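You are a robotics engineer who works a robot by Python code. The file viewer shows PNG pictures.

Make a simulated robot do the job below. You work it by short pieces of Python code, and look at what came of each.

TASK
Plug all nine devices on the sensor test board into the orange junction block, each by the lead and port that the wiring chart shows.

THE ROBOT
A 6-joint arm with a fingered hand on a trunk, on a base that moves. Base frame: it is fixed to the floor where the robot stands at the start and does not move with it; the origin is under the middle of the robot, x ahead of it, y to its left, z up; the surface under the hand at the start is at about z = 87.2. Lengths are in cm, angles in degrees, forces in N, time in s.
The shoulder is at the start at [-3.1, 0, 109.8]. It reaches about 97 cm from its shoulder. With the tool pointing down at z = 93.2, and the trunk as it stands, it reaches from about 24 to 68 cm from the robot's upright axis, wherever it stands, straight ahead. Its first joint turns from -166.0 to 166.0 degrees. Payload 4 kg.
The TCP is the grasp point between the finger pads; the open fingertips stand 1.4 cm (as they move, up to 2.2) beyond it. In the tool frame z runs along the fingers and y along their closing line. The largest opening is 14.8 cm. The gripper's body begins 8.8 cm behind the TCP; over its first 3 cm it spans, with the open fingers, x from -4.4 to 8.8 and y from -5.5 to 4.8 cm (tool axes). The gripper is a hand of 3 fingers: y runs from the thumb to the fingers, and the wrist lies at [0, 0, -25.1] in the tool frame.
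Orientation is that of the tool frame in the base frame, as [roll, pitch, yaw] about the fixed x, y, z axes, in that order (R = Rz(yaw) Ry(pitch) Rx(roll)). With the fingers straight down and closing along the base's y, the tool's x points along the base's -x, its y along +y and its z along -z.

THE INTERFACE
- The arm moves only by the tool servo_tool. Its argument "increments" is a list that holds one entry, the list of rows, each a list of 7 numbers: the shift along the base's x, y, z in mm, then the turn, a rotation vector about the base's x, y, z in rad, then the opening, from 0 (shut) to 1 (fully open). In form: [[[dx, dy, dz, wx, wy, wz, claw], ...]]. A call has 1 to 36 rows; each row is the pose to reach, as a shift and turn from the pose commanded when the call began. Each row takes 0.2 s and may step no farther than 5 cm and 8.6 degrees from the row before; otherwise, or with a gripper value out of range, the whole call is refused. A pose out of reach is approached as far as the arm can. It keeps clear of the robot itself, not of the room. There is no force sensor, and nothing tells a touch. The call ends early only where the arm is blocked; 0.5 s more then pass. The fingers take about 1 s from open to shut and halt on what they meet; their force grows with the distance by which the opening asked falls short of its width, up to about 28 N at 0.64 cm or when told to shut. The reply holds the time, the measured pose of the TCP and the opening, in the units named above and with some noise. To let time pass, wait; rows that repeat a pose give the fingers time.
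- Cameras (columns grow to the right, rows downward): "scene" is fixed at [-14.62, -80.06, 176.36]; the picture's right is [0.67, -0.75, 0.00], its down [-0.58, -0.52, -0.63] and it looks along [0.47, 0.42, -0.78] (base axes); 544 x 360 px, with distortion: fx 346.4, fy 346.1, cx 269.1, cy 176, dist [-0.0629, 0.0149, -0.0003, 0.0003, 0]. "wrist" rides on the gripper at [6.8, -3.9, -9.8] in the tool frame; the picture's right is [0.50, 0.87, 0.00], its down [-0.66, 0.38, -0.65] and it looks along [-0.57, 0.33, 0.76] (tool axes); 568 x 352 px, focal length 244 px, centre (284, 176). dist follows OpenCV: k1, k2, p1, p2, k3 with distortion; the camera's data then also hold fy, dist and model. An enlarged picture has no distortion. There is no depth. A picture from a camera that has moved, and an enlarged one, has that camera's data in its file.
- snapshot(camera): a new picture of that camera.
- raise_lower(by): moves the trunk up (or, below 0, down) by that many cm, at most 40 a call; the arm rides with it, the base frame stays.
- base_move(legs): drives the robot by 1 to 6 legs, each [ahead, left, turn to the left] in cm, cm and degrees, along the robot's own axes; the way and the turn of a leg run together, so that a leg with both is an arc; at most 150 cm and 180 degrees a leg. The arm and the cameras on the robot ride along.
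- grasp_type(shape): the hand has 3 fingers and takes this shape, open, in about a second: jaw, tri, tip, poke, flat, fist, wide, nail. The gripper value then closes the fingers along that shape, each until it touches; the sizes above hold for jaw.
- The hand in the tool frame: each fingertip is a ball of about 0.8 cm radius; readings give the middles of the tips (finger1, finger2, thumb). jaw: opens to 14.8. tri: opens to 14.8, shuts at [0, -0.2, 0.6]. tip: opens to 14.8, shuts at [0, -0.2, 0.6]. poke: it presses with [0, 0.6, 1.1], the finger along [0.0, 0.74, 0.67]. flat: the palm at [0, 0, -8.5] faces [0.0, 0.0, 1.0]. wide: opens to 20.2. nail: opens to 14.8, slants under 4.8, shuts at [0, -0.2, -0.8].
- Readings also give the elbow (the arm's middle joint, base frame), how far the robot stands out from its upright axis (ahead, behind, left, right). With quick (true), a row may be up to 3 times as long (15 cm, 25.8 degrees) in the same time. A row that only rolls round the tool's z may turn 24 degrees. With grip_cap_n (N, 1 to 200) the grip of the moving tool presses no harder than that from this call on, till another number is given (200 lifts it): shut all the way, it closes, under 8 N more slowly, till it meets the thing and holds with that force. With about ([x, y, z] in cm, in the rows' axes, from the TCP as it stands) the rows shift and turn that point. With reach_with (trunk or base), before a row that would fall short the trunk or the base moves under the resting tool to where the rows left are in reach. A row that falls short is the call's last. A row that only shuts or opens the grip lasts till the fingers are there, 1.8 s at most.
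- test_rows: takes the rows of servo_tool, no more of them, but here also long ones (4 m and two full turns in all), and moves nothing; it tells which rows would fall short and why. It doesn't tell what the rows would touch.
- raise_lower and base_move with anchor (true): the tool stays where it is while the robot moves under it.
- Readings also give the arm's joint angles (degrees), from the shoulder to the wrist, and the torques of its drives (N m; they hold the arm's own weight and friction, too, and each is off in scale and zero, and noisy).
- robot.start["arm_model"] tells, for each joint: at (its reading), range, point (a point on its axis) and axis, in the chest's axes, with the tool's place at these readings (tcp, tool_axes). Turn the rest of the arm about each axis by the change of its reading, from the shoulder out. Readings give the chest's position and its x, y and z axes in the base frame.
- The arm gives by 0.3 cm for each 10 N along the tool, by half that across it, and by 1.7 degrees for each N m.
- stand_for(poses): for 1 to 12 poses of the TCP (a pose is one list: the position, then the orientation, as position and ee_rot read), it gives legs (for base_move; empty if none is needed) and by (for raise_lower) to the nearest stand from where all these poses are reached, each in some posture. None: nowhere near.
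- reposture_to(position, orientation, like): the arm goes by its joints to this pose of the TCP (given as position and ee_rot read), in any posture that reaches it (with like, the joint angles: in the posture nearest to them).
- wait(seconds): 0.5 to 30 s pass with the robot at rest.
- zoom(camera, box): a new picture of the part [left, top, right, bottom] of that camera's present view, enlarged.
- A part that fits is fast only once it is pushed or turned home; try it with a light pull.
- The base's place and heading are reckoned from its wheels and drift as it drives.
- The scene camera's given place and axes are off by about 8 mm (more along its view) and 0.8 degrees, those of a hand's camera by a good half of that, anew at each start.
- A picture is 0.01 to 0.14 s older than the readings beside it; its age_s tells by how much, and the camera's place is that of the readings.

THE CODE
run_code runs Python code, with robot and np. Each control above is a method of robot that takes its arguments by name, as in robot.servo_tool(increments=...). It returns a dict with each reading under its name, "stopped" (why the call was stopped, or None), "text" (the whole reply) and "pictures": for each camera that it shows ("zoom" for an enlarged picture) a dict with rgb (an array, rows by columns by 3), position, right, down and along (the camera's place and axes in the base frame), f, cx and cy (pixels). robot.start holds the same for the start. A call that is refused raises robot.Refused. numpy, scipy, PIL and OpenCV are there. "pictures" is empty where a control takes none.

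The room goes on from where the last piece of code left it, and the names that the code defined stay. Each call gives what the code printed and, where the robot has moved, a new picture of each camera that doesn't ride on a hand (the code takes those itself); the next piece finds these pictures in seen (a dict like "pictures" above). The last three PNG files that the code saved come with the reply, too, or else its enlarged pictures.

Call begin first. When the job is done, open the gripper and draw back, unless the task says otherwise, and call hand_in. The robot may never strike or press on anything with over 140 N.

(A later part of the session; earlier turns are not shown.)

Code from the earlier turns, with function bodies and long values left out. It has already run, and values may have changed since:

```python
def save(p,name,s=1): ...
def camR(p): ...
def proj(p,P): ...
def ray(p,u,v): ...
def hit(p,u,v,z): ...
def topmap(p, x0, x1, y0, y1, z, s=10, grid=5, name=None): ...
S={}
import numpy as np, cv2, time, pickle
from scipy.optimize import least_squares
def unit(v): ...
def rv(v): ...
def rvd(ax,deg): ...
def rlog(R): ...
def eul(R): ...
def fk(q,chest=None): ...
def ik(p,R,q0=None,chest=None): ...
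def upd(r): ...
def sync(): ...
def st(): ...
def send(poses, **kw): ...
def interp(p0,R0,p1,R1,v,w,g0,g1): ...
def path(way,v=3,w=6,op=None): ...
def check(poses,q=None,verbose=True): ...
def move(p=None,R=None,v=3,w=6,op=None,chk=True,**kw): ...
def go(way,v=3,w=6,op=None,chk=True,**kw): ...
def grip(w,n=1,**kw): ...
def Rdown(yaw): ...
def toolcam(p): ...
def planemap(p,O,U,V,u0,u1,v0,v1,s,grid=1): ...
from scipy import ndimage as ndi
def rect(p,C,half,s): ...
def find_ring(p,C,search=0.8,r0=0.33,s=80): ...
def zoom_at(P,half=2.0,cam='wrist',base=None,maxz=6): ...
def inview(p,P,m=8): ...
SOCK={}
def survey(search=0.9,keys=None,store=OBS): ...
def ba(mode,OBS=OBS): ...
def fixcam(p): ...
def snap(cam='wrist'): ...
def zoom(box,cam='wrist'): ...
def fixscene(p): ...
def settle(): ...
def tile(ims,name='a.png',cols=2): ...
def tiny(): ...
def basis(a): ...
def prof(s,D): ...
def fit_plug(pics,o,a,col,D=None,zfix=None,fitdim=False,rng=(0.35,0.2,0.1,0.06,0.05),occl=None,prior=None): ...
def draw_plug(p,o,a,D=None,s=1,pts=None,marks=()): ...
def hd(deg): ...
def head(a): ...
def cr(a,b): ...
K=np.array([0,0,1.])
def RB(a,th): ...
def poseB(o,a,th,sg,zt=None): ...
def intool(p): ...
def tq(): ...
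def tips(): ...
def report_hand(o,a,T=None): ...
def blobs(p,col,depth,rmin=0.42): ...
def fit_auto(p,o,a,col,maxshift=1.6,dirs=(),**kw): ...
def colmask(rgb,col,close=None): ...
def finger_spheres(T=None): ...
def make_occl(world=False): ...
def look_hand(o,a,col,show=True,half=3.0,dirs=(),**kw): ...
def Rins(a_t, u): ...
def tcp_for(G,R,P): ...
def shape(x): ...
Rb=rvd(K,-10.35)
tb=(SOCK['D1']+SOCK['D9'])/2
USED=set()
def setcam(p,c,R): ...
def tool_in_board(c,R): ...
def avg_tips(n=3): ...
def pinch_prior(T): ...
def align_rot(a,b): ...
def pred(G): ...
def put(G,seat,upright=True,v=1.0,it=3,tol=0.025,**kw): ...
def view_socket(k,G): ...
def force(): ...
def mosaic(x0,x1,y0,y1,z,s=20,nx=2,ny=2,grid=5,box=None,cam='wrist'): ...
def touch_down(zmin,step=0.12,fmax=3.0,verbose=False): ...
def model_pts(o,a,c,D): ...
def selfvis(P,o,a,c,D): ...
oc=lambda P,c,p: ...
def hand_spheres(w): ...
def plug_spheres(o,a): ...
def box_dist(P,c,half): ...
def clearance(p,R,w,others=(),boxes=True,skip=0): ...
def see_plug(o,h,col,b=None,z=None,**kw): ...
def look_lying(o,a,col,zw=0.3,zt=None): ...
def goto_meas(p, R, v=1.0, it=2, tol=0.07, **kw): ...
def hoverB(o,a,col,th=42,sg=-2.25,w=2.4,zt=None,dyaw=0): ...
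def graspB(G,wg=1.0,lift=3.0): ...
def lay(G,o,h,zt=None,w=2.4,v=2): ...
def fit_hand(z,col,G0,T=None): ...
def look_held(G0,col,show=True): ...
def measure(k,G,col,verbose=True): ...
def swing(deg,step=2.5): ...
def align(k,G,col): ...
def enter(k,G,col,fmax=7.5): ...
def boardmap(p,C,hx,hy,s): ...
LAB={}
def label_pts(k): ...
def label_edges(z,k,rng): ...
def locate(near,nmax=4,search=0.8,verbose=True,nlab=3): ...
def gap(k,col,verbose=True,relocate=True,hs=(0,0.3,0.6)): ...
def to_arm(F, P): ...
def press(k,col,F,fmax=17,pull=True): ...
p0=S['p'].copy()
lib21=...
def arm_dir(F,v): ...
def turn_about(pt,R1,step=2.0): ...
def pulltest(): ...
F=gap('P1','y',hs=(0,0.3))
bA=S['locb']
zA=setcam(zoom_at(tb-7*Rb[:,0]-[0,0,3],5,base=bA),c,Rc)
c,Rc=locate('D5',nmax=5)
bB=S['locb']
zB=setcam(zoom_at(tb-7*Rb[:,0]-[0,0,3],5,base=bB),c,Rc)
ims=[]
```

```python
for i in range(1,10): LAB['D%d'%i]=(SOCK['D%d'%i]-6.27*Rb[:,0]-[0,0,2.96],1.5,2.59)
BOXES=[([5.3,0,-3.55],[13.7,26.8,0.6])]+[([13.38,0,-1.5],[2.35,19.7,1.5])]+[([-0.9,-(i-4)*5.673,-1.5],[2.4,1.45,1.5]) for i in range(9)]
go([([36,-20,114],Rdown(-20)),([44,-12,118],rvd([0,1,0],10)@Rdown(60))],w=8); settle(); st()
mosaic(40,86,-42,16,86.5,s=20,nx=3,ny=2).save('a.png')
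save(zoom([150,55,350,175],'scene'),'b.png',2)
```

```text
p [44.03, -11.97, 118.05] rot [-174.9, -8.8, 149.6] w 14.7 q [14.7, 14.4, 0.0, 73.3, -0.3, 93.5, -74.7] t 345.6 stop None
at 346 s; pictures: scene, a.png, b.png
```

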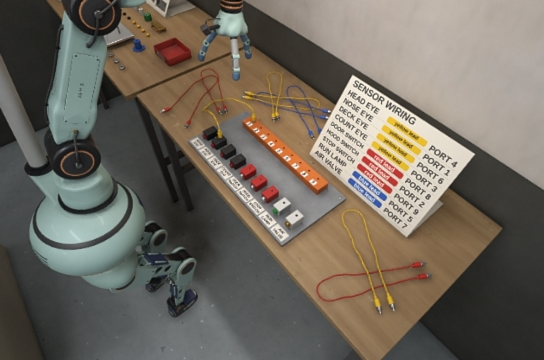

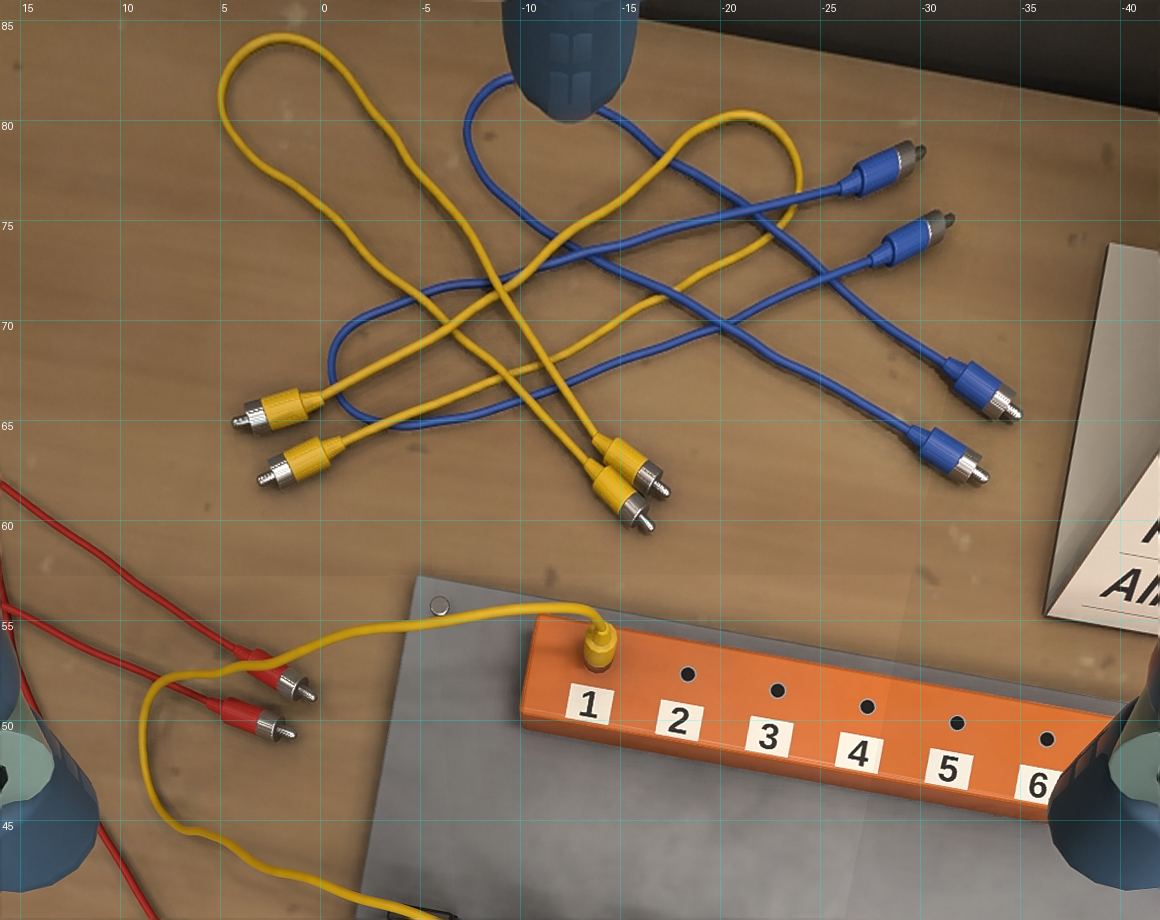

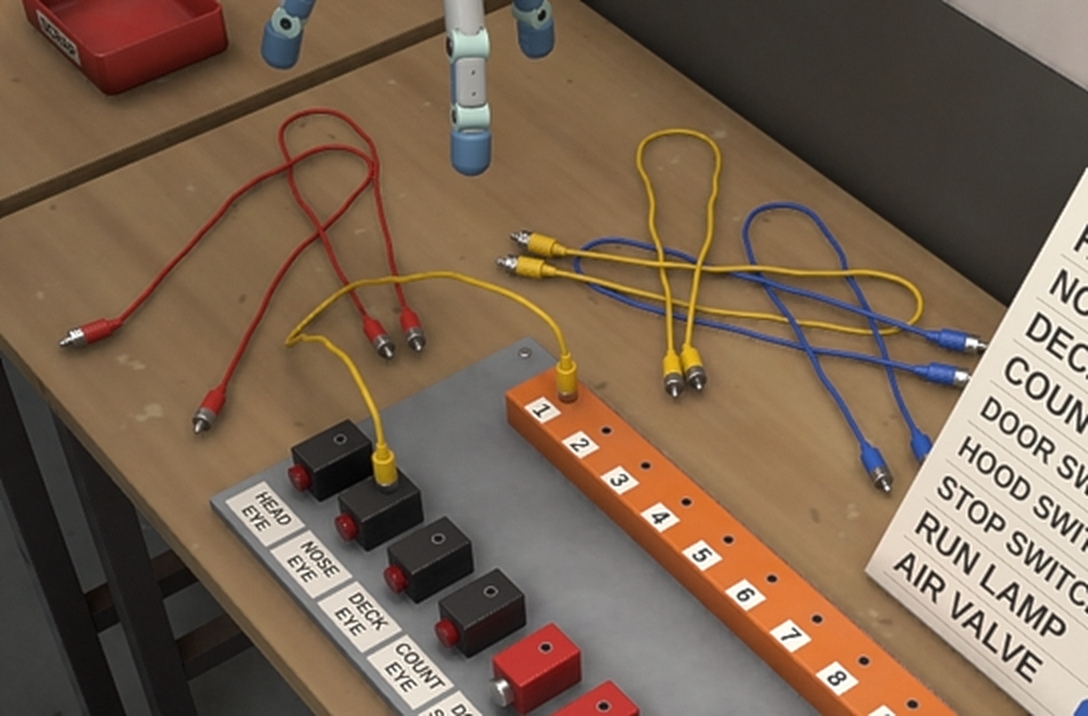

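```python
save(zoom([20,90,300,340],'scene'),'a.png',2)
for o,h in [([62.3,2.3],115),([60,-16],-130),([62.4,-32.5],-120),([75,-30.7],-68)]:
    p,R=poseB([*o,86.7],hd(h),39,-2); r=robot.stand_for(poses=[[*map(float,p),*map(float,eul(R))]]); print(r['text'])
move([30,-14,116],Rdown(60)); move(None,Rdown(-120),w=8); settle(); save(snap(),'b.png',2); st()
```

```text
legs: [[22.5, 0.0, 0.0]]
by: -10.0
legs: [[22.5, 0.0, 0.0]]
by: -10.0
legs: [[22.5, 0.0, 0.0]]
by: -10.0
legs: [[15.0, 0.0, 0.0]]
by: 0.0
p [29.94, -13.94, 115.89] rot [179.8, 0.1, -29.7] w 14.7 q [26.5, -11.1, 0.0, 110.0, 3.9, 73.2, 92.5] t 352.5 stop None
at 352 s; pictures: scene, a.png, b.png
```

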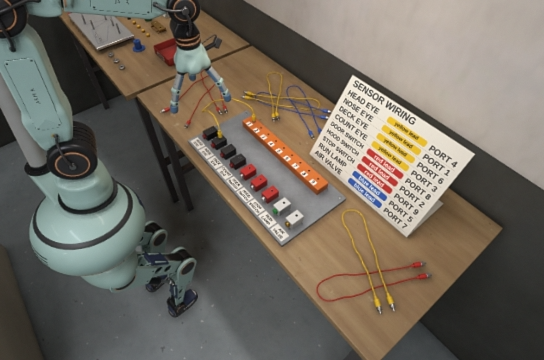

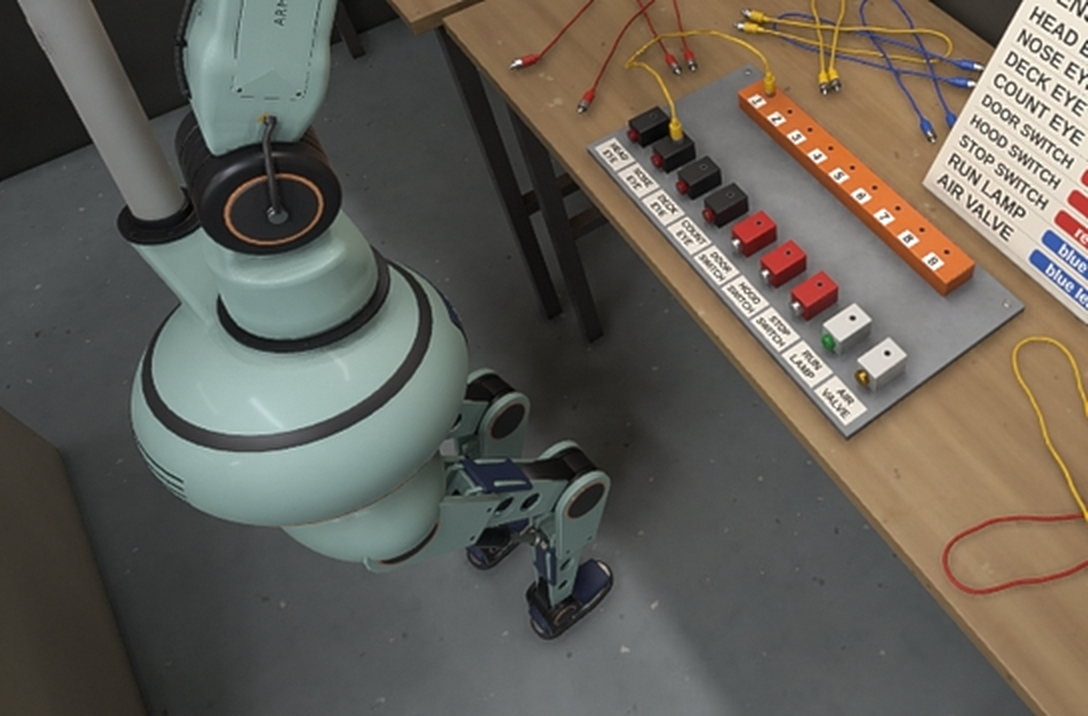

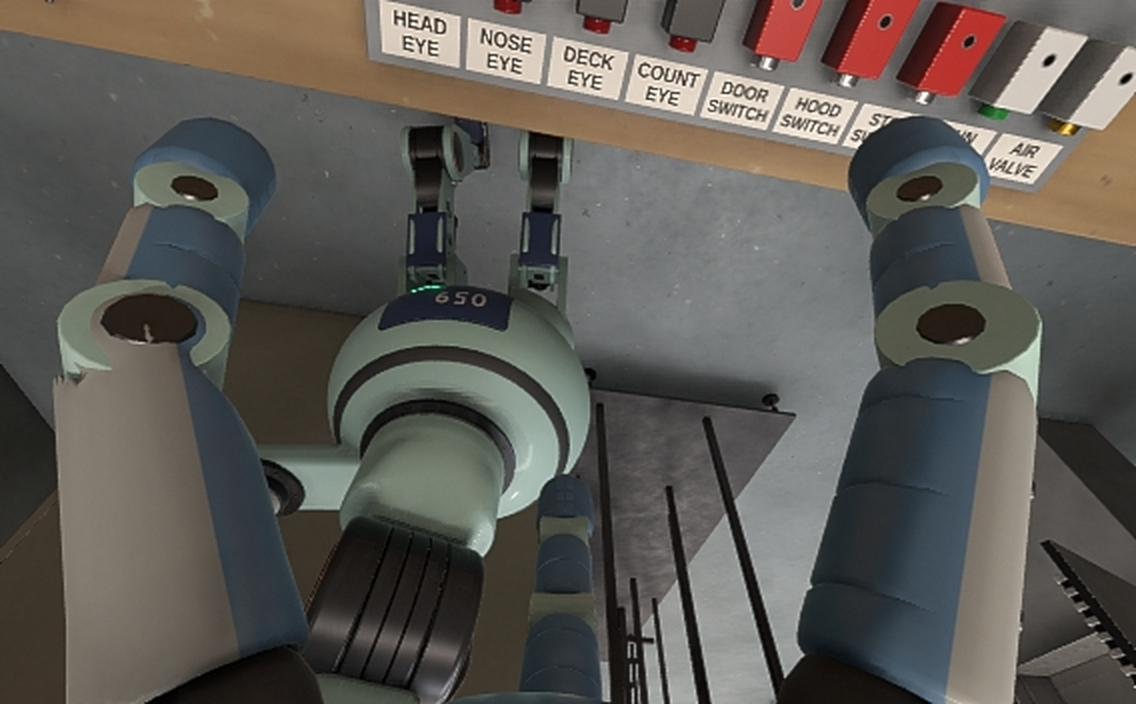

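```python
def tri(*obs):
    A=np.zeros((3,3)); B=np.zeros(3)
    for p,u,v in obs: d=ray(p,u,v); M=np.eye(3)-np.outer(d,d); A+=M; B+=M@np.array(p['position'])
    return np.linalg.solve(A,B)
w=snap(); s_=snap('scene')
# outline of the body in both pictures -> spheroid fit
ow=np.array([(329,395),(340,350),(362,318),(410,292),(470,283),(530,293),(570,325),(589,380),(586,440),(560,490)])/2
zs=zoom([20,90,300,340],'scene')
os_=np.array([(131,410),(140,460),(175,500),(230,522),(300,525),(370,510),(425,470),(460,415),(469,360),(455,310),(420,272),(160,335)])/2
def f(x):
    c=x[:3]; sc=np.array([1/x[3],1/x[3],1/x[4]]); out=[]
    for p,O in((w,ow),(zs,os_)):
        for u,v in O:
            d=unit(ray(p,u,v)*sc); o=(np.array(p['position'])-c)*sc; out.append((np.linalg.norm(o-(o@d)*d)-1)*x[3])
    return out
s=least_squares(f,[-8,0,75,18,15],loss='soft_l1',f_scale=0.5); print(s.x,np.round(s.fun,1))
print('knee',tri((w,546/2,155/2),(zs,575/2,470/2)),tri((w,430/2,150/2),(zs,495/2,395/2)))
print('table edge',hit(w,50,23,86),hit(w,340,75,86),hit(w,560,121,86))
print('table leg foot',hit(zs,595/2,338/2,0),hit(zs,553/2,316/2,0))
for pt in[(0,410),(60,445),(150,715)]: print('cabinet',[np.round(hit(zs,pt[0]/2,pt[1]/2,z)) for z in(0,)])
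print('rack foot',hit(w,770/2,402/2,0),hit(w,590/2,375/2,0),'cab',hit(w,240/2,300/2,0),hit(w,360/2,315/2,0)); print(S['r']['stands out']); tiny()
```

```text
[-10.483  -0.028  81.475  17.033  14.939] [-0.6 -0.2  0.2  0.1  0.4  1.4  1.5  0.3 -0.1  0.2  0.5  0.8  0.4 -0.3 -0.9 -0.5 -0.4 -0.4 -0.2 -0.1 -0.2 -0.4]
knee [  9.324 -10.219  41.891] [ 9.492  9.735 41.026]
table edge [31.798 18.653 86.   ] [ 24.887 -22.813  86.   ] [ 17.041 -63.227  86.   ]
table leg foot [39.998 32.586  0.   ] [37.556 44.139  0.   ]
cabinet [array([-54., 111.,   0.])]
cabinet [array([-49.,  94.,   0.])]
cabinet [array([-60.,  30.,   0.])]
rack foot [-95.501 -89.254   0.   ] [-82.014 -21.598   0.   ] cab [-50.252  89.116  -0.   ] [-55.893  53.029   0.   ]
[41.0, 29.3, 35.5, 26.0]
at 352 s; pictures: a.png
```

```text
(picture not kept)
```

```python
go([([32,5,112],Rdown(-40)),([37,19,101],Rdown(-15))],w=8); settle(); st()
b=snap(); A1=see_plug([35.5,19.7],166,'r',b)
p,R=poseB(A1['o'],A1['a'],39,-2.1); print(check(path([(p+[0,0,6],R),(p,R)])))
G=hoverB(A1['o'],A1['a'],'r',th=39,sg=-2.1); st()
tile([b,A1['im'],G['im'],G['b']])
```

```text
p [37.13, 19.08, 100.97] rot [-180.0, 0.0, 75.2] w 14.7 q [-27.1, 9.7, 0.0, 110.6, -5.1, 52.0, 44.8] t 357.0 stop None
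plug [35.32 19.8  86.67] head 163.4 inl 99 128
check: worst 0.0 jump 5.1 q end [-13.  50.   0.  78.  21.  90.  21.]
(np.float64(3.641404910289677e-10), np.float64(5.069977398804376), array([-12.992,  50.084,   0.   ,  77.729,  21.077,  90.058,  21.101]))
lying [35.14 19.86 86.69] head 163.7 az -0.0 inl 56 58
p [37.19, 19.21, 90.17] rot [-129.1, 0.0, 73.6] w 2.36 q [-13.0, 47.6, 0.0, 78.2, 21.1, 91.8, 21.7] t 360.7 stop None
at 361 s; pictures: scene, a.png
```

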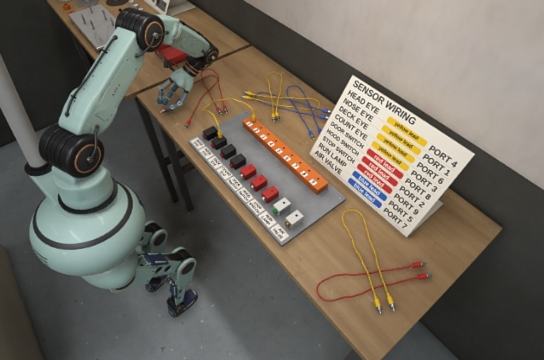

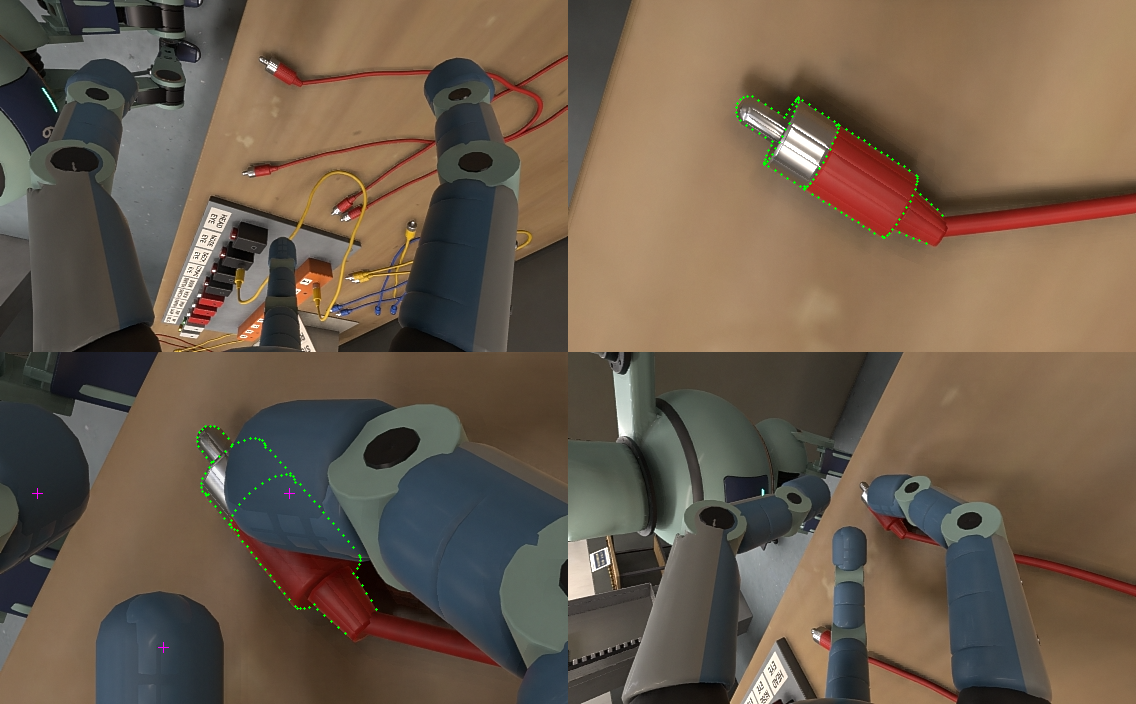

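```python
lib22=r'''
def downB(G):
    k=S['pk']; col=k['col']
    def tgt(G):
        p,R=poseB(G['wo'],G['wa'],k['th'],k['sg'],G['wo'][2]-0.68-1.4*G['wa'][2]); m=p+R@np.array([0,0.855,0.6]); R=rvd(K,k['dyaw'])@R
        return m-R@np.array([0,0.855,0.6]),R
    p,R=tgt(G)
    if S['p'][2]>p[2]+1.7: goto_meas(p+[0,0,1.5],R)
    goto_meas(p+[0,0,0.7],R,v=0.5); settle()
    G=look_lying(G['wo'],G['wa'],col,zt=k['zt']); p,R=tgt(G)
    e=p-S['p']; move(S['cp']+[0.7*e[0],0.7*e[1],0],R)
    ok=touch_down(p[2]-0.6,step=0.12,fmax=2.6); print('touch',ok,'rel',np.round(S['R'].T@(S['p']-p),2),'dz',round(S['p'][2]-p[2],2),np.round(force(),1))
    G['dz']=S['p'][2]-p[2]; return G
def pinch(steps,lift=2.5):
    k=S['pk']
    for w,dz in steps:
        if dz: move(S['cp']+[0,0,dz],None)
        grip(w,1,grip_cap_n=200); print('  ',w,S['r']['grip_width'],tips().ravel(),round(force()[2],1))
    move(S['cp']+[0,0,lift],None,v=0.6); settle(); print('   up',S['r']['grip_width'],tips().ravel())
    t=np.radians(k['th']); a=np.array([0,-np.sin(t),np.cos(t)]); m=(tips()[0]+tips()[1])/2; S['usepinch']=True
    G=look_hand(m-(k['sg']-0.1)*a+[0,.15,.1],a,k['col'],show=False,half=2.4,dirs=[rvd([1,0,0],8)@a,rvd([1,0,0],-8)@a],prior=pinch_prior(tips()))
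    G=look_held(G,k['col']); held_ok(G); return G
def held_ok(G):
    m=(tips()[0]+tips()[1])/2; d=m-G['o']; s=d@G['a']; n=unit(np.cross(G['a'],[1,0,0])); off=-(d-s*G['a'])@n
    P=G['o']+np.linspace(-1.1,-2.6,8)[:,None]*G['a']; z=G['z']; c=np.array(z['position']); P=np.vstack([P+0.35*u for u in(0*n,n,-n)])
    vis=~make_occl()(P+0.6*unit(c-G['o']),c,z); uv=proj(z,P[vis]).astype(int); M=colmask(z['rgb'],S['pk']['col'])
    fr=M[np.clip(uv[:,1],0,M.shape[0]-1),np.clip(uv[:,0],0,M.shape[1]-1)].mean() if vis.any() else 0
    print('   held: s %.2f off %.2f colour %.2f'%(s,off,fr)); return fr>0.6 and G['nin']>0.75*G['nall'] and -3<s<-1.2 and abs(off)<0.9
'''
open('lib22.py','w').write(lib22); exec(lib22)
G=downB(G); Gl=G; zc=S['cp'][2]
G=pinch([(1.95,0),(1.55,0),(1.1,0.15)]); tile([Gl['im'],G['im']])
```

```text
lying [35.25 19.84 86.8 ] head 163.3 az -0.01 inl 81 88
touch True rel [ 0.    0.09 -0.04] dz -0.04 [ 0.3 -0.1  3. ]
   1.95 1.68 [ 1.47  0.88  0.6  -1.52  0.76  0.65  0.06 -1.8   0.7 ] 1.6
   1.55 1.61 [ 1.46  0.8   0.6  -1.52  0.76  0.65  0.01 -1.74  0.61] 2.5
   1.1 1.39 [ 1.03  0.08  0.35 -1.07  0.07  0.31 -0.04 -0.48 -0.01] -0.1
   up 1.34 [ 1.03  0.08  0.35 -1.07  0.21  0.45  0.04 -0.6   0.14]
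inl 26 32 spread 0.07 plug o [ 0.24  -1.631  1.479] a [ 0.128 -0.945  0.301] tilt 72.5 | tips s [-1.856 -2.217 -1.403] dist [1.176 1.118 0.963]
   held: s -2.04 off 0.49 colour 0.00
at 372 s; pictures: scene, a.png
```

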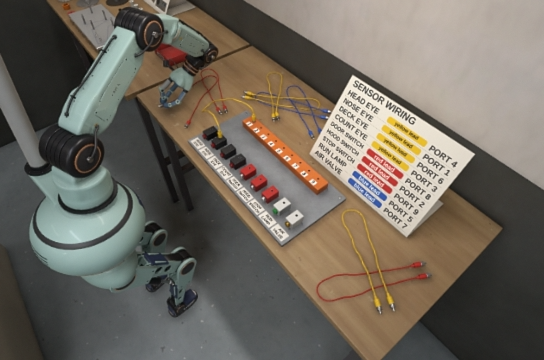

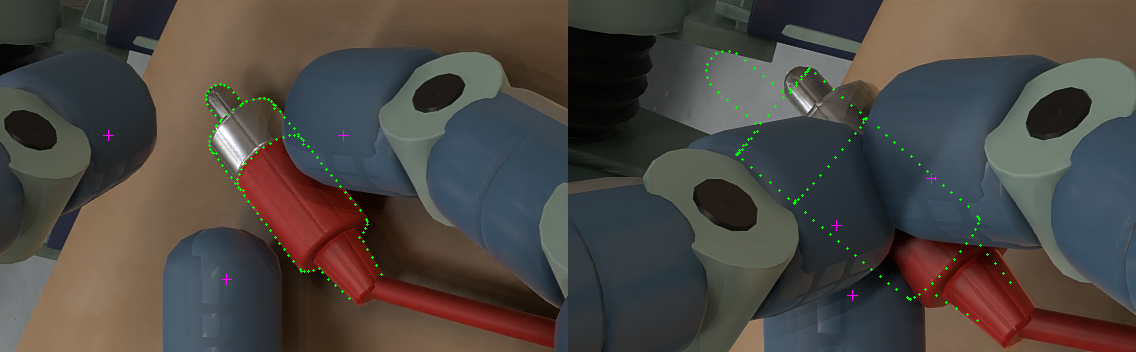

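```python
def redo():
    move(S['cp']-[0,0,2.3],None,v=0.6); grip(2.4,2); move(S['cp']+[0,0,0.5],None); settle()
    G=look_lying(Gl['wo'],Gl['wa'],S['pk']['col']); return downB(G)
Gl=redo()
G=pinch([(1.9,-0.25),(1.5,-0.12),(1.1,-0.12)]); tile([Gl['im'],G['im']])
```

```text
lying [35.02 19.81 86.68] head 158.1 az 0.0 inl 4 4
lying [35.24 20.01 86.67] head 145.1 az -0.0 inl 7 8
touch True rel [ 0.03 -0.12  0.06] dz 0.05 [0.1 0.5 3.3]
   1.9 1.77 [ 0.95  0.56  0.28 -0.87  0.46  0.35 -0.04 -1.25  0.42] -0.2
   1.5 1.28 [ 0.76  0.42  0.42 -0.88  0.46  0.46 -0.02 -1.18  0.44] 2.4
   1.1 1.04 [ 0.73  0.36  0.39 -0.76  0.5   0.41 -0.09 -1.02  0.47] 2.8
   up 1.01 [ 1.16  0.66  0.58 -1.18  0.63  0.63  0.   -1.32  0.56]
inl 14 16 spread 0.54 plug o [ 0.466 -0.803  2.023] a [ 0.235 -0.836  0.495] tilt 60.3 | tips s [-1.775 -2.275 -0.401] dist [1.246 1.236 1.569]
   held: s -2.02 off 0.48 colour 0.00
at 388 s; pictures: scene, a.png
```

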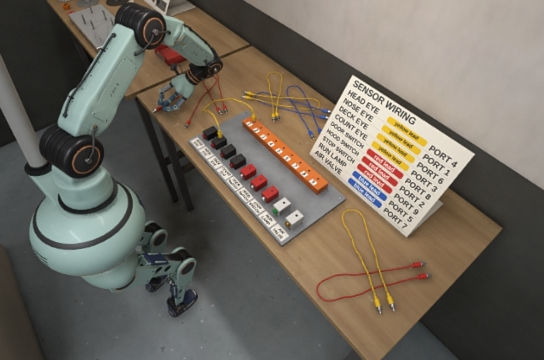

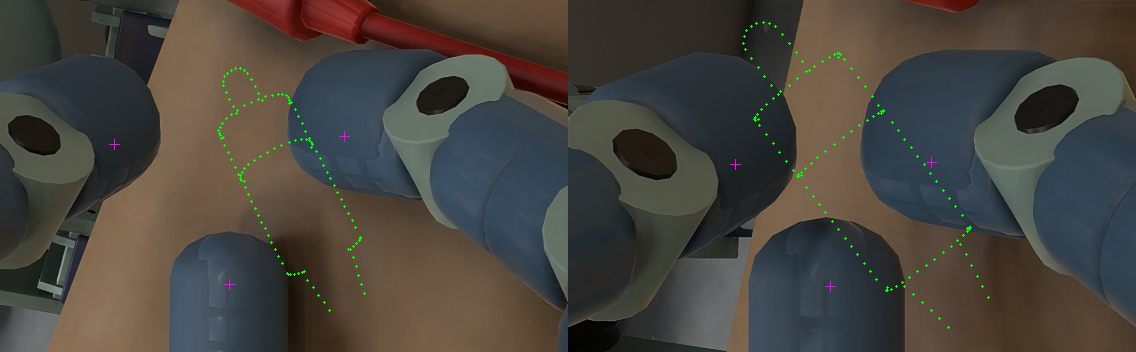

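```python
move(S['cp']+[0,0,4],None,op=5); settle()
b=snap(); im=topmap(b,30,46,12,30,86.7,s=30,grid=2); tile([b,im])
```

```text
at 389 s; pictures: scene, a.png
```

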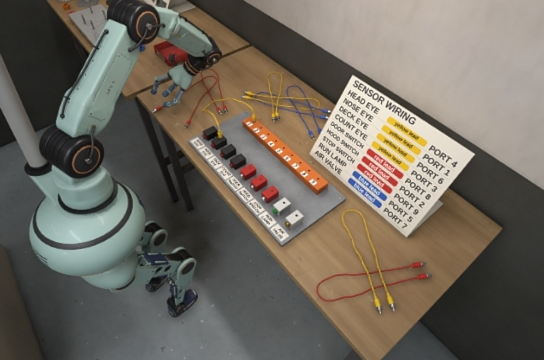

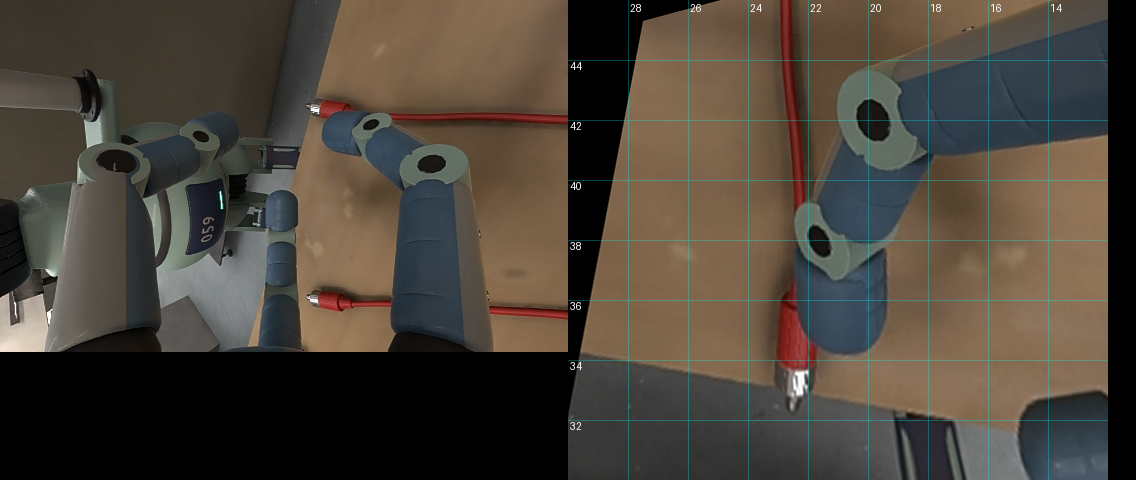

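```python
_ll=look_lying
def look_lying(o,a,col,zw=0.3,zt=None):
    G=_ll(o,a,col,zw,zt)
    if G['nin']<38 or G['nin']<0.72*G['nall']:
        tile([G['im'],G['b']]); raise RuntimeError('poor fit of the lying plug')
    return G
def pinch2(cap,up=0.25,lift=2.5,w=0):
    k=S['pk']; move(S['cp']+[0,0,up],None); grip(w,2,grip_cap_n=cap); print('  ',S['r']['grip_width'],tips().ravel(),round(force()[2],1))
    move(S['cp']+[0,0,lift],None,v=0.6); settle(); print('   up',S['r']['grip_width'],tips().ravel())
    S['usepinch']=True; T=tips(); m=(T[0]+T[1])/2; b=intool(snap()); z=intool(zoom_at(m+[0,-.5,.7],2.3,base=b)); oc=make_occl(); res=[]
    for t in(k['th']-7,k['th'],k['th']+7):
        t=np.radians(t); a=np.array([0,-np.sin(t),np.cos(t)]); n=np.array([0,np.cos(t),np.sin(t)])
        for s in(1.8,2.15,2.5):
            for of in(0.1,0.5): res.append(fit_plug([z],m+s*a+of*n,a,k['col'],occl=oc,prior=pinch_prior(T),rng=(0.3,0.15,0.08,0.05)))
    G=max(res,key=lambda r:r['nin']); G=look_held(G,k['col']); G['ok']=held_ok(G); return G
G=hoverB(np.array([33.3,22.45,86.7]),hd(180),'r',th=39,sg=-2.1); Gl=downB(G)
G=pinch2(4); tile([Gl['im'],G['im']])
```

```text
lying [33.26 22.49 86.69] head 175.9 az -0.0 inl 62 64
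lying [33.14 22.39 86.72] head 175.2 az -0.0 inl 86 96
touch True rel [ 0.14  0.14 -0.11] dz -0.03 [0.  0.4 3.2]
   0.56 [ 1.2   0.64  0.47 -1.04  0.48  0.53  0.04 -0.42  0.37] -0.0
   up 0.0 [ 0.87  0.55  0.56 -0.82  0.46  0.65  0.01 -0.48  0.55]
inl 17 20 spread 0.08 plug o [-0.104 -0.715  1.858] a [-0.081 -0.323  0.943] tilt 19.4 | tips s [-1.712 -1.46  -1.319] dist [1.142 1.105 0.202]
   held: s -1.59 off -0.75 colour 0.00
at 402 s; pictures: scene, a.png
```

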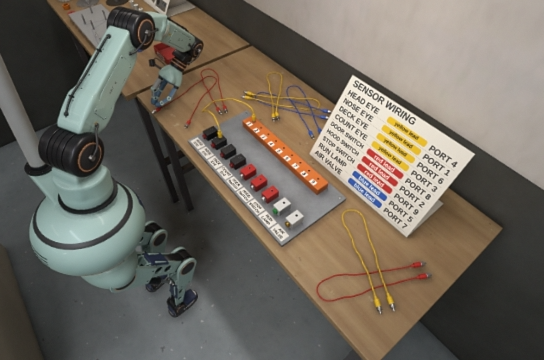

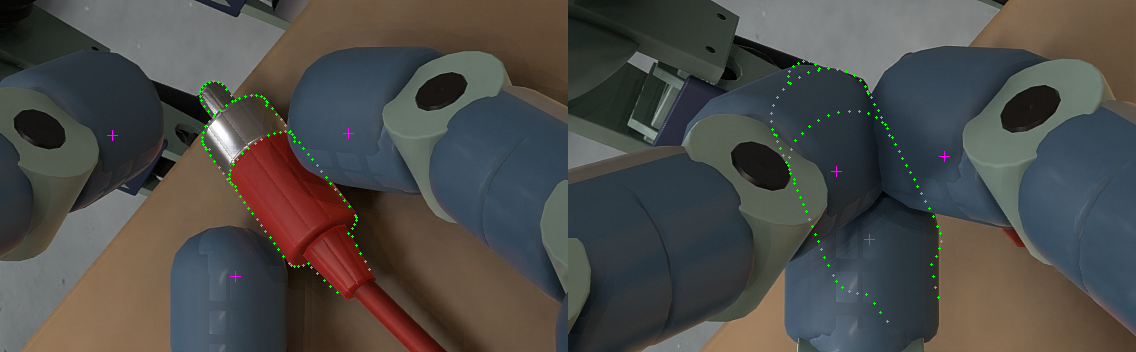

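```python
grip(2.4,2,grip_cap_n=200); settle()
G=look_lying(Gl['wo'],Gl['wa'],'r'); Gl=downB(G)
def pinch3(ws=(1.9,1.5,1.1),dzs=(0.08,0.08,0),pre=0.1):
    move(S['cp']-[0,0,pre],None)
    for w,dz in zip(ws,dzs):
        move(S['cp']-[0,0,dz],None,op=w); print('  ',w,S['r']['grip_width'],tips().ravel(),round(force()[2],1))
        grip(w,2); print('  ',w,S['r']['grip_width'],tips().ravel(),round(force()[2],1))
def liftlook(lift=2.5):
    k=S['pk']; move(S['cp']+[0,0,lift],None,v=0.6); settle(); print('   up',S['r']['grip_width'],tips().ravel())
    S['usepinch']=True; T=tips(); m=(T[0]+T[1])/2; b=intool(snap()); z=intool(zoom_at(m+[0,-.5,.7],2.3,base=b)); oc=make_occl(); res=[]
    for t in(k['th']-7,k['th'],k['th']+7):
        t=np.radians(t); a=np.array([0,-np.sin(t),np.cos(t)]); n=np.array([0,np.cos(t),np.sin(t)])
        for s in(1.8,2.15,2.5):
            for of in(0.1,0.5): res.append(fit_plug([z],m+s*a+of*n,a,k['col'],occl=oc,prior=pinch_prior(T),rng=(0.3,0.15,0.08,0.05)))
    G=max(res,key=lambda r:r['nin']); G=look_held(G,k['col']); G['ok']=held_ok(G); return G
pinch3(ws=(1.9,1.5),dzs=(0.08,0.08)); G=liftlook(); tile([Gl['im'],G['im']])
```

```text
lying [32.86 22.08 86.71] head 179.8 az -0.0 inl 59 66
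lying [32.75 22.08 86.71] head 179.2 az -0.0 inl 79 88
touch True rel [ 0.02  0.08 -0.01] dz -0.05 [ 0.2 -0.2  3.6]
   1.9 1.86 [ 1.21  0.29  0.34 -1.27  0.37  0.29 -0.03 -0.84  0.14] -0.9
   1.9 2.0 [ 1.44  0.69  0.45 -1.41  0.77  0.51  0.05 -1.87  0.69] 4.4
   1.5 1.62 [ 1.15  0.37  0.43 -1.22  0.28  0.37  0.05 -0.8   0.19] -0.3
   1.5 1.73 [ 1.3   0.43  0.38 -1.18  0.49  0.35  0.04 -0.92  0.23] 0.6
   up 1.75 [ 1.15  0.24  0.43 -1.13  0.28  0.29 -0.04 -0.73  0.15]
inl 38 42 spread 0.0 plug o [ 0.023 -0.716  2.177] a [ 0.006 -0.596  0.803] tilt 36.6 | tips s [-1.965 -2.115 -1.619] dist [1.171 1.186 1.22 ]
   held: s -2.04 off 0.30 colour 1.00
at 418 s; pictures: scene, a.png
```

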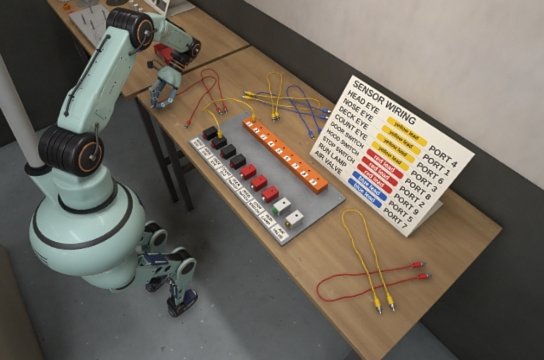

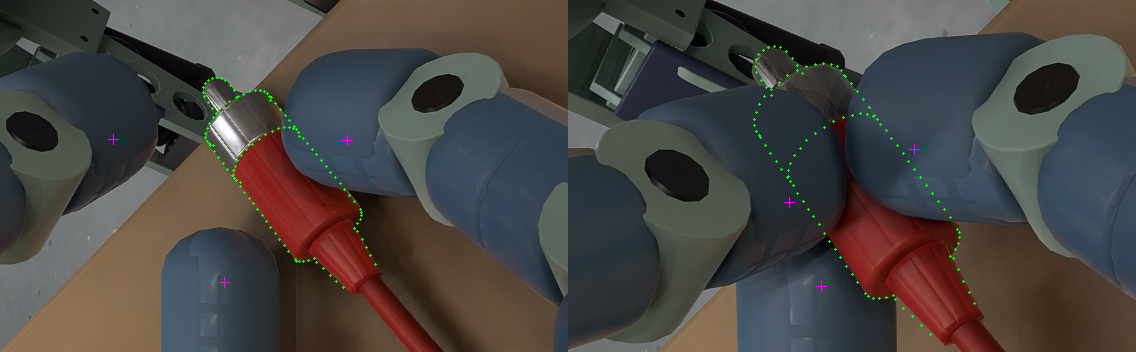

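```python
R=Rins(G['a'],-128); Rm=Rdown(30)
way=[(S['cp']+[3,0,5],None),([44,12,104],Rm),(tcp_for(G,R,[49,-8,103]),R),(tcp_for(G,R,SOCK['P2']+[0,0,11]),R)]
check(path(way,2,6)); go(way,2,6); settle(); st()
G=look_held(G,'r'); print(held_ok(G),tips().ravel())
tile([G['im'],G['b'],zoom([150,55,350,175],'scene')])
```

```text
check: worst 0.0 jump 10.3 q end [  36.   25.    0.   92.   48.   64. -113.]
p [50.85, -18.54, 103.27] rot [143.4, 0.3, 141.6] w 1.57 q [35.8, 24.8, 0.0, 92.1, 48.0, 63.5, -112.6] t 425.1 stop None
inl 19 24 spread 0.56 plug o [ 0.039 -0.727  2.311] a [ 0.059 -0.598  0.799] tilt 37.0 | tips s [-2.231 -2.359 -0.83 ] dist [1.333 1.339 1.698]
   held: s -2.29 off -0.18 colour 0.00
False [ 1.23  0.78  0.56 -1.42  0.8   0.61 -0.02 -1.59  0.63]
at 425 s; pictures: scene, a.png
```

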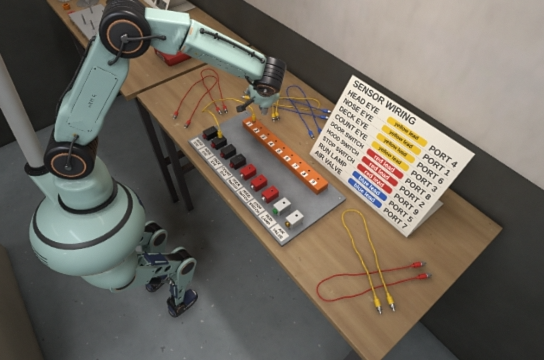

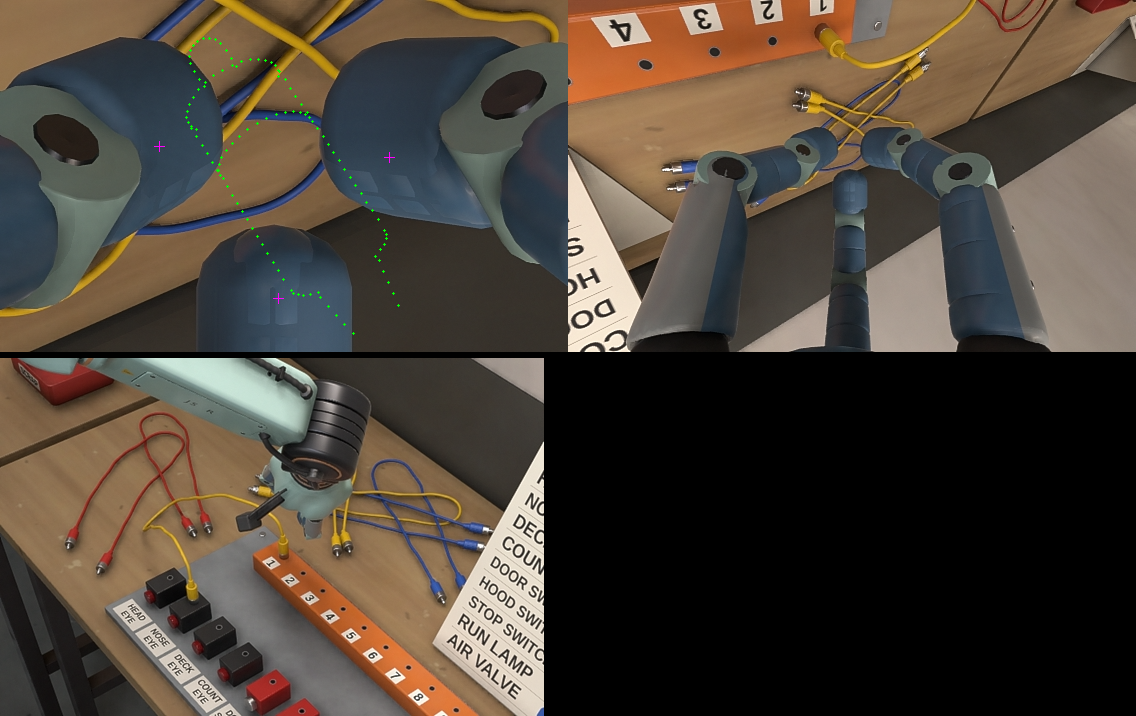

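```python
go([([44,0,108],Rdown(40)),([36,14,104],Rdown(20))],op=10,w=8); settle(); st()
b=snap(); tile([b,topmap(b,28,50,0,30,86.7,s=20,grid=2)])
```

```text
p [36.27, 14.04, 103.75] rot [-179.8, -0.2, 110.3] w 9.84 q [-21.3, 3.6, 0.0, 113.3, -3.7, 55.1, 2.8] t 428.6 stop None
at 429 s; pictures: scene, a.png
```

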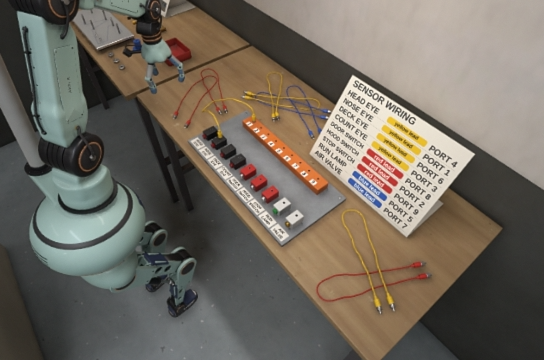

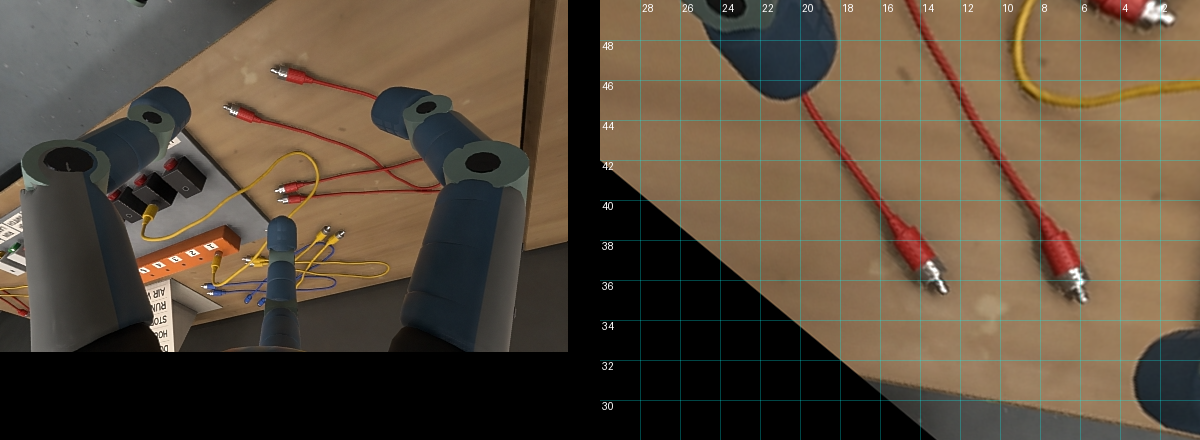

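```python
A1=see_plug([36.1,13.3],-146,'r',b)
G=hoverB(A1['o'],A1['a'],'r',th=39,sg=-2.1); Gl=downB(G)
def watch(n=4):
    for i in range(n): settle(); print('     ',S['r']['grip_width'],tips().ravel())
move(S['cp']+[0,0,0.12],None)
grip(1.1,1,grip_cap_n=3); print(S['r']['grip_width'],tips().ravel(),S['r']['text'][-0:][:0]); watch(2)
G=liftlook(1.5); watch(3); tile([Gl['im'],G['im']])
```

```text
plug [36.13 13.22 86.67] head -143.9 inl 93 131
lying [36.2  13.29 86.66] head -143.4 az -0.0 inl 55 56
lying [36.08 13.26 86.69] head -144.5 az -0.01 inl 83 89
touch True rel [-0.1   0.05 -0.15] dz 0.06 [0.8 1.2 3.9]
1.69 [ 1.33  0.56  0.47 -1.36  0.56  0.42  0.06 -1.39  0.39] 
      1.69 [ 1.33  0.56  0.47 -1.36  0.56  0.42  0.06 -1.39  0.39]
      1.69 [ 1.33  0.56  0.47 -1.36  0.56  0.42  0.06 -1.39  0.39]
   up 1.69 [ 1.33  0.56  0.47 -1.36  0.56  0.42  0.06 -1.39  0.39]
inl 53 56 spread 0.0 plug o [-0.109 -0.587  2.361] a [-0.042 -0.619  0.785] tilt 38.3 | tips s [-2.254 -2.18  -1.057] dist [1.372 1.378 1.855]
   held: s -2.22 off 0.29 colour 1.00
      1.69 [ 1.33  0.56  0.47 -1.36  0.56  0.42  0.06 -1.39  0.39]
      1.69 [ 1.33  0.56  0.47 -1.36  0.56  0.42  0.06 -1.39  0.39]
      1.69 [ 1.33  0.56  0.47 -1.36  0.56  0.42  0.06 -1.39  0.39]
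at 448 s; pictures: scene, a.png
```

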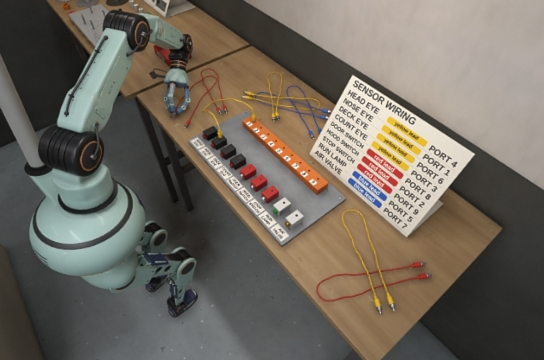

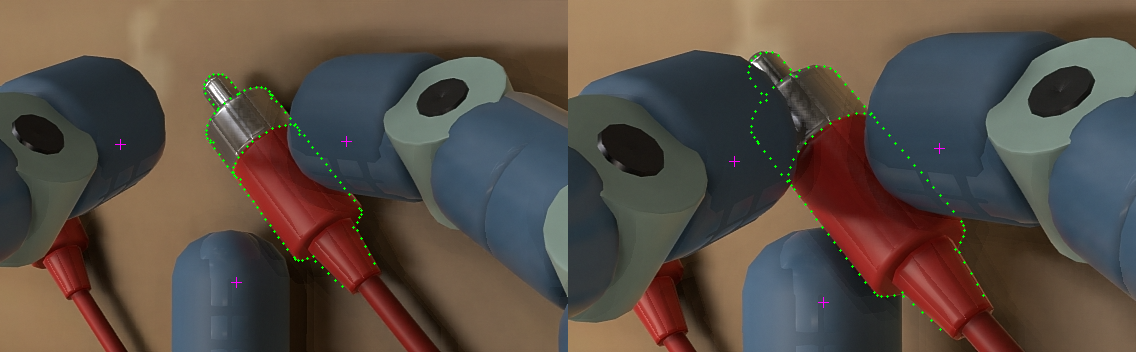

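```python
ims=[]
for cap in(4,5,6):
    grip(1.1,2,grip_cap_n=cap); print(cap,S['r']['grip_width'],tips().ravel()); watch(1)
    G=look_held(G,'r'); held_ok(G); ims.append(G['im'])
tile(ims)
```

```text
4 1.57 [ 1.33  0.56  0.47 -1.36  0.56  0.42  0.03 -1.22  0.4 ]
      1.57 [ 1.33  0.56  0.47 -1.36  0.56  0.42  0.03 -1.22  0.4 ]
inl 50 54 spread 0.24 plug o [-0.103 -0.601  2.344] a [-0.039 -0.619  0.784] tilt 38.3 | tips s [-2.245 -2.178 -1.147] dist [1.369 1.372 1.692]
   held: s -2.21 off 0.26 colour 1.00
5 1.65 [ 1.14  0.46  0.56 -1.3   0.38  0.54 -0.02 -1.21  0.33]
      1.66 [ 1.14  0.46  0.56 -1.3   0.38  0.54 -0.02 -1.21  0.33]
inl 49 53 spread 0.0 plug o [-0.111 -0.714  2.37 ] a [-0.017 -0.643  0.766] tilt 40.0 | tips s [-2.162 -2.085 -1.245] dist [1.243 1.271 1.693]
   held: s -2.12 off 0.30 colour 1.00
6 1.61 [ 1.19  0.41  0.5  -1.3   0.38  0.54  0.03 -1.04  0.29]
      1.6 [ 1.19  0.41  0.5  -1.3   0.38  0.54  0.03 -1.04  0.29]
inl 47 48 spread 0.0 plug o [-0.088 -0.777  2.324] a [-0.017 -0.639  0.769] tilt 39.7 | tips s [-2.183 -2.091 -1.399] dist [1.267 1.272 1.504]
   held: s -2.14 off 0.25 colour 1.00
at 451 s; pictures: scene, a.png
```

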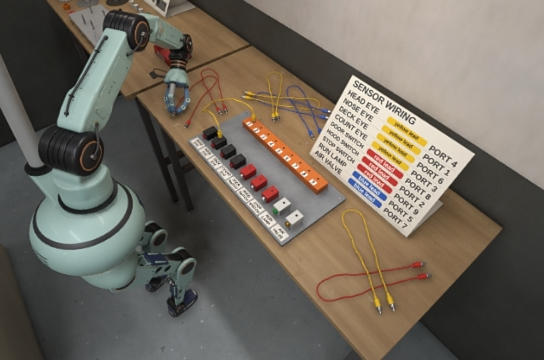

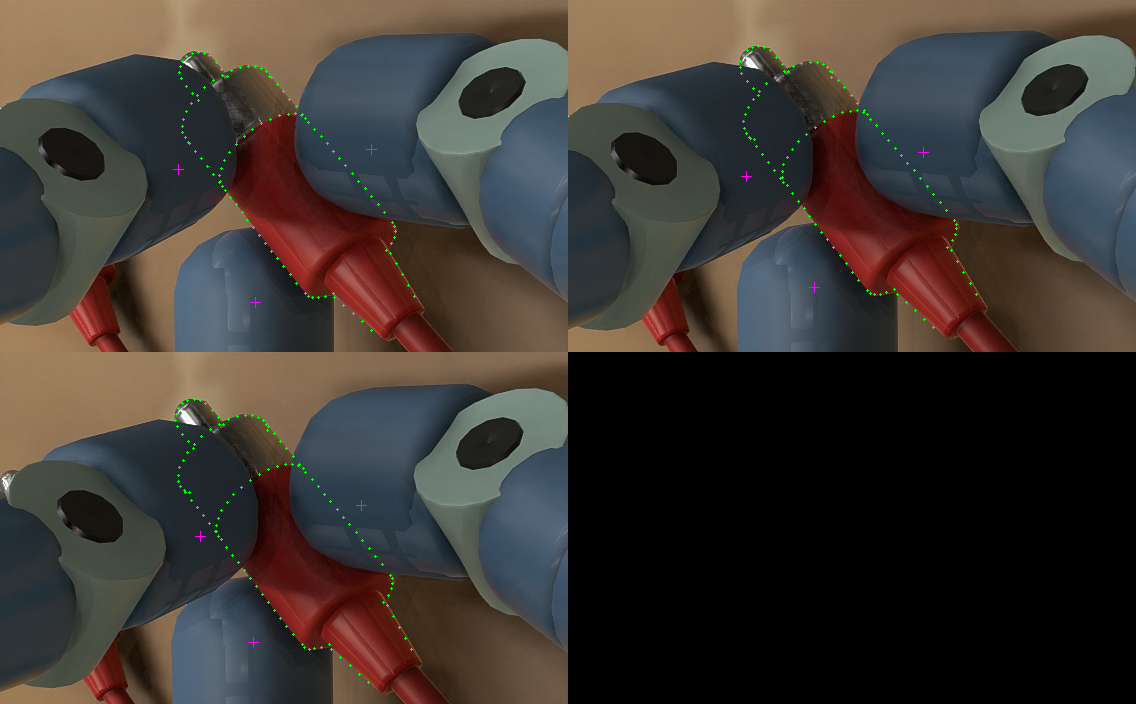

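```python
open('lib22.py','a').write('\n# pinch: grip(1.1,grip_cap_n=3) then 5.5\n')
grip(1.1,1,grip_cap_n=5.5)
def carry(G,way,col,v=2,w=5):
    for wp in way:
        go([wp],v,w); settle(); G=look_held(G,col)
        if not held_ok(G):
            tile([G['im'],G['b'],zoom_at(S['p'],20,'scene')]); raise RuntimeError('plug not held')
    return G
R=Rins(G['a'],-128)
G=carry(G,[(S['cp']+[3,2,6],None),([45,10,103],Rdown(40)),(tcp_for(G,R,[50,-8,102]),R),(tcp_for(G,R,SOCK['P2']+[0,0,10]),R)],'r')
st(); tile([G['im'],G['b'],zoom([150,55,350,175],'scene')])
```

```text
inl 46 47 spread 0.08 plug o [-0.082 -0.795  2.306] a [-0.015 -0.646  0.763] tilt 40.2 | tips s [-2.176 -2.089 -1.383] dist [1.265 1.272 1.492]
   held: s -2.13 off 0.25 colour 1.00
inl 46 51 spread 0.0 plug o [-0.057 -0.859  2.244] a [-0.002 -0.687  0.727] tilt 43.4 | tips s [-2.141 -2.086 -1.295] dist [1.272 1.277 1.476]
   held: s -2.11 off 0.27 colour 1.00
inl 47 51 spread 0.0 plug o [-0.07  -0.917  2.246] a [-0.001 -0.722  0.692] tilt 46.3 | tips s [-2.167 -2.161 -1.264] dist [1.303 1.348 1.502]
   held: s -2.16 off 0.41 colour 1.00
inl 47 49 spread 0.18 plug o [-0.078 -0.902  2.257] a [-0.005 -0.72   0.694] tilt 46.1 | tips s [-2.171 -2.155 -1.266] dist [1.306 1.352 1.516]
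   held: s -2.16 off 0.42 colour 1.00
p [50.83, -18.59, 102.38] rot [140.1, -0.8, 142.9] w 1.58 q [37.0, 27.0, 0.0, 91.4, 50.9, 66.1, -116.1] t 461.7 stop None
at 462 s; pictures: scene, a.png
```

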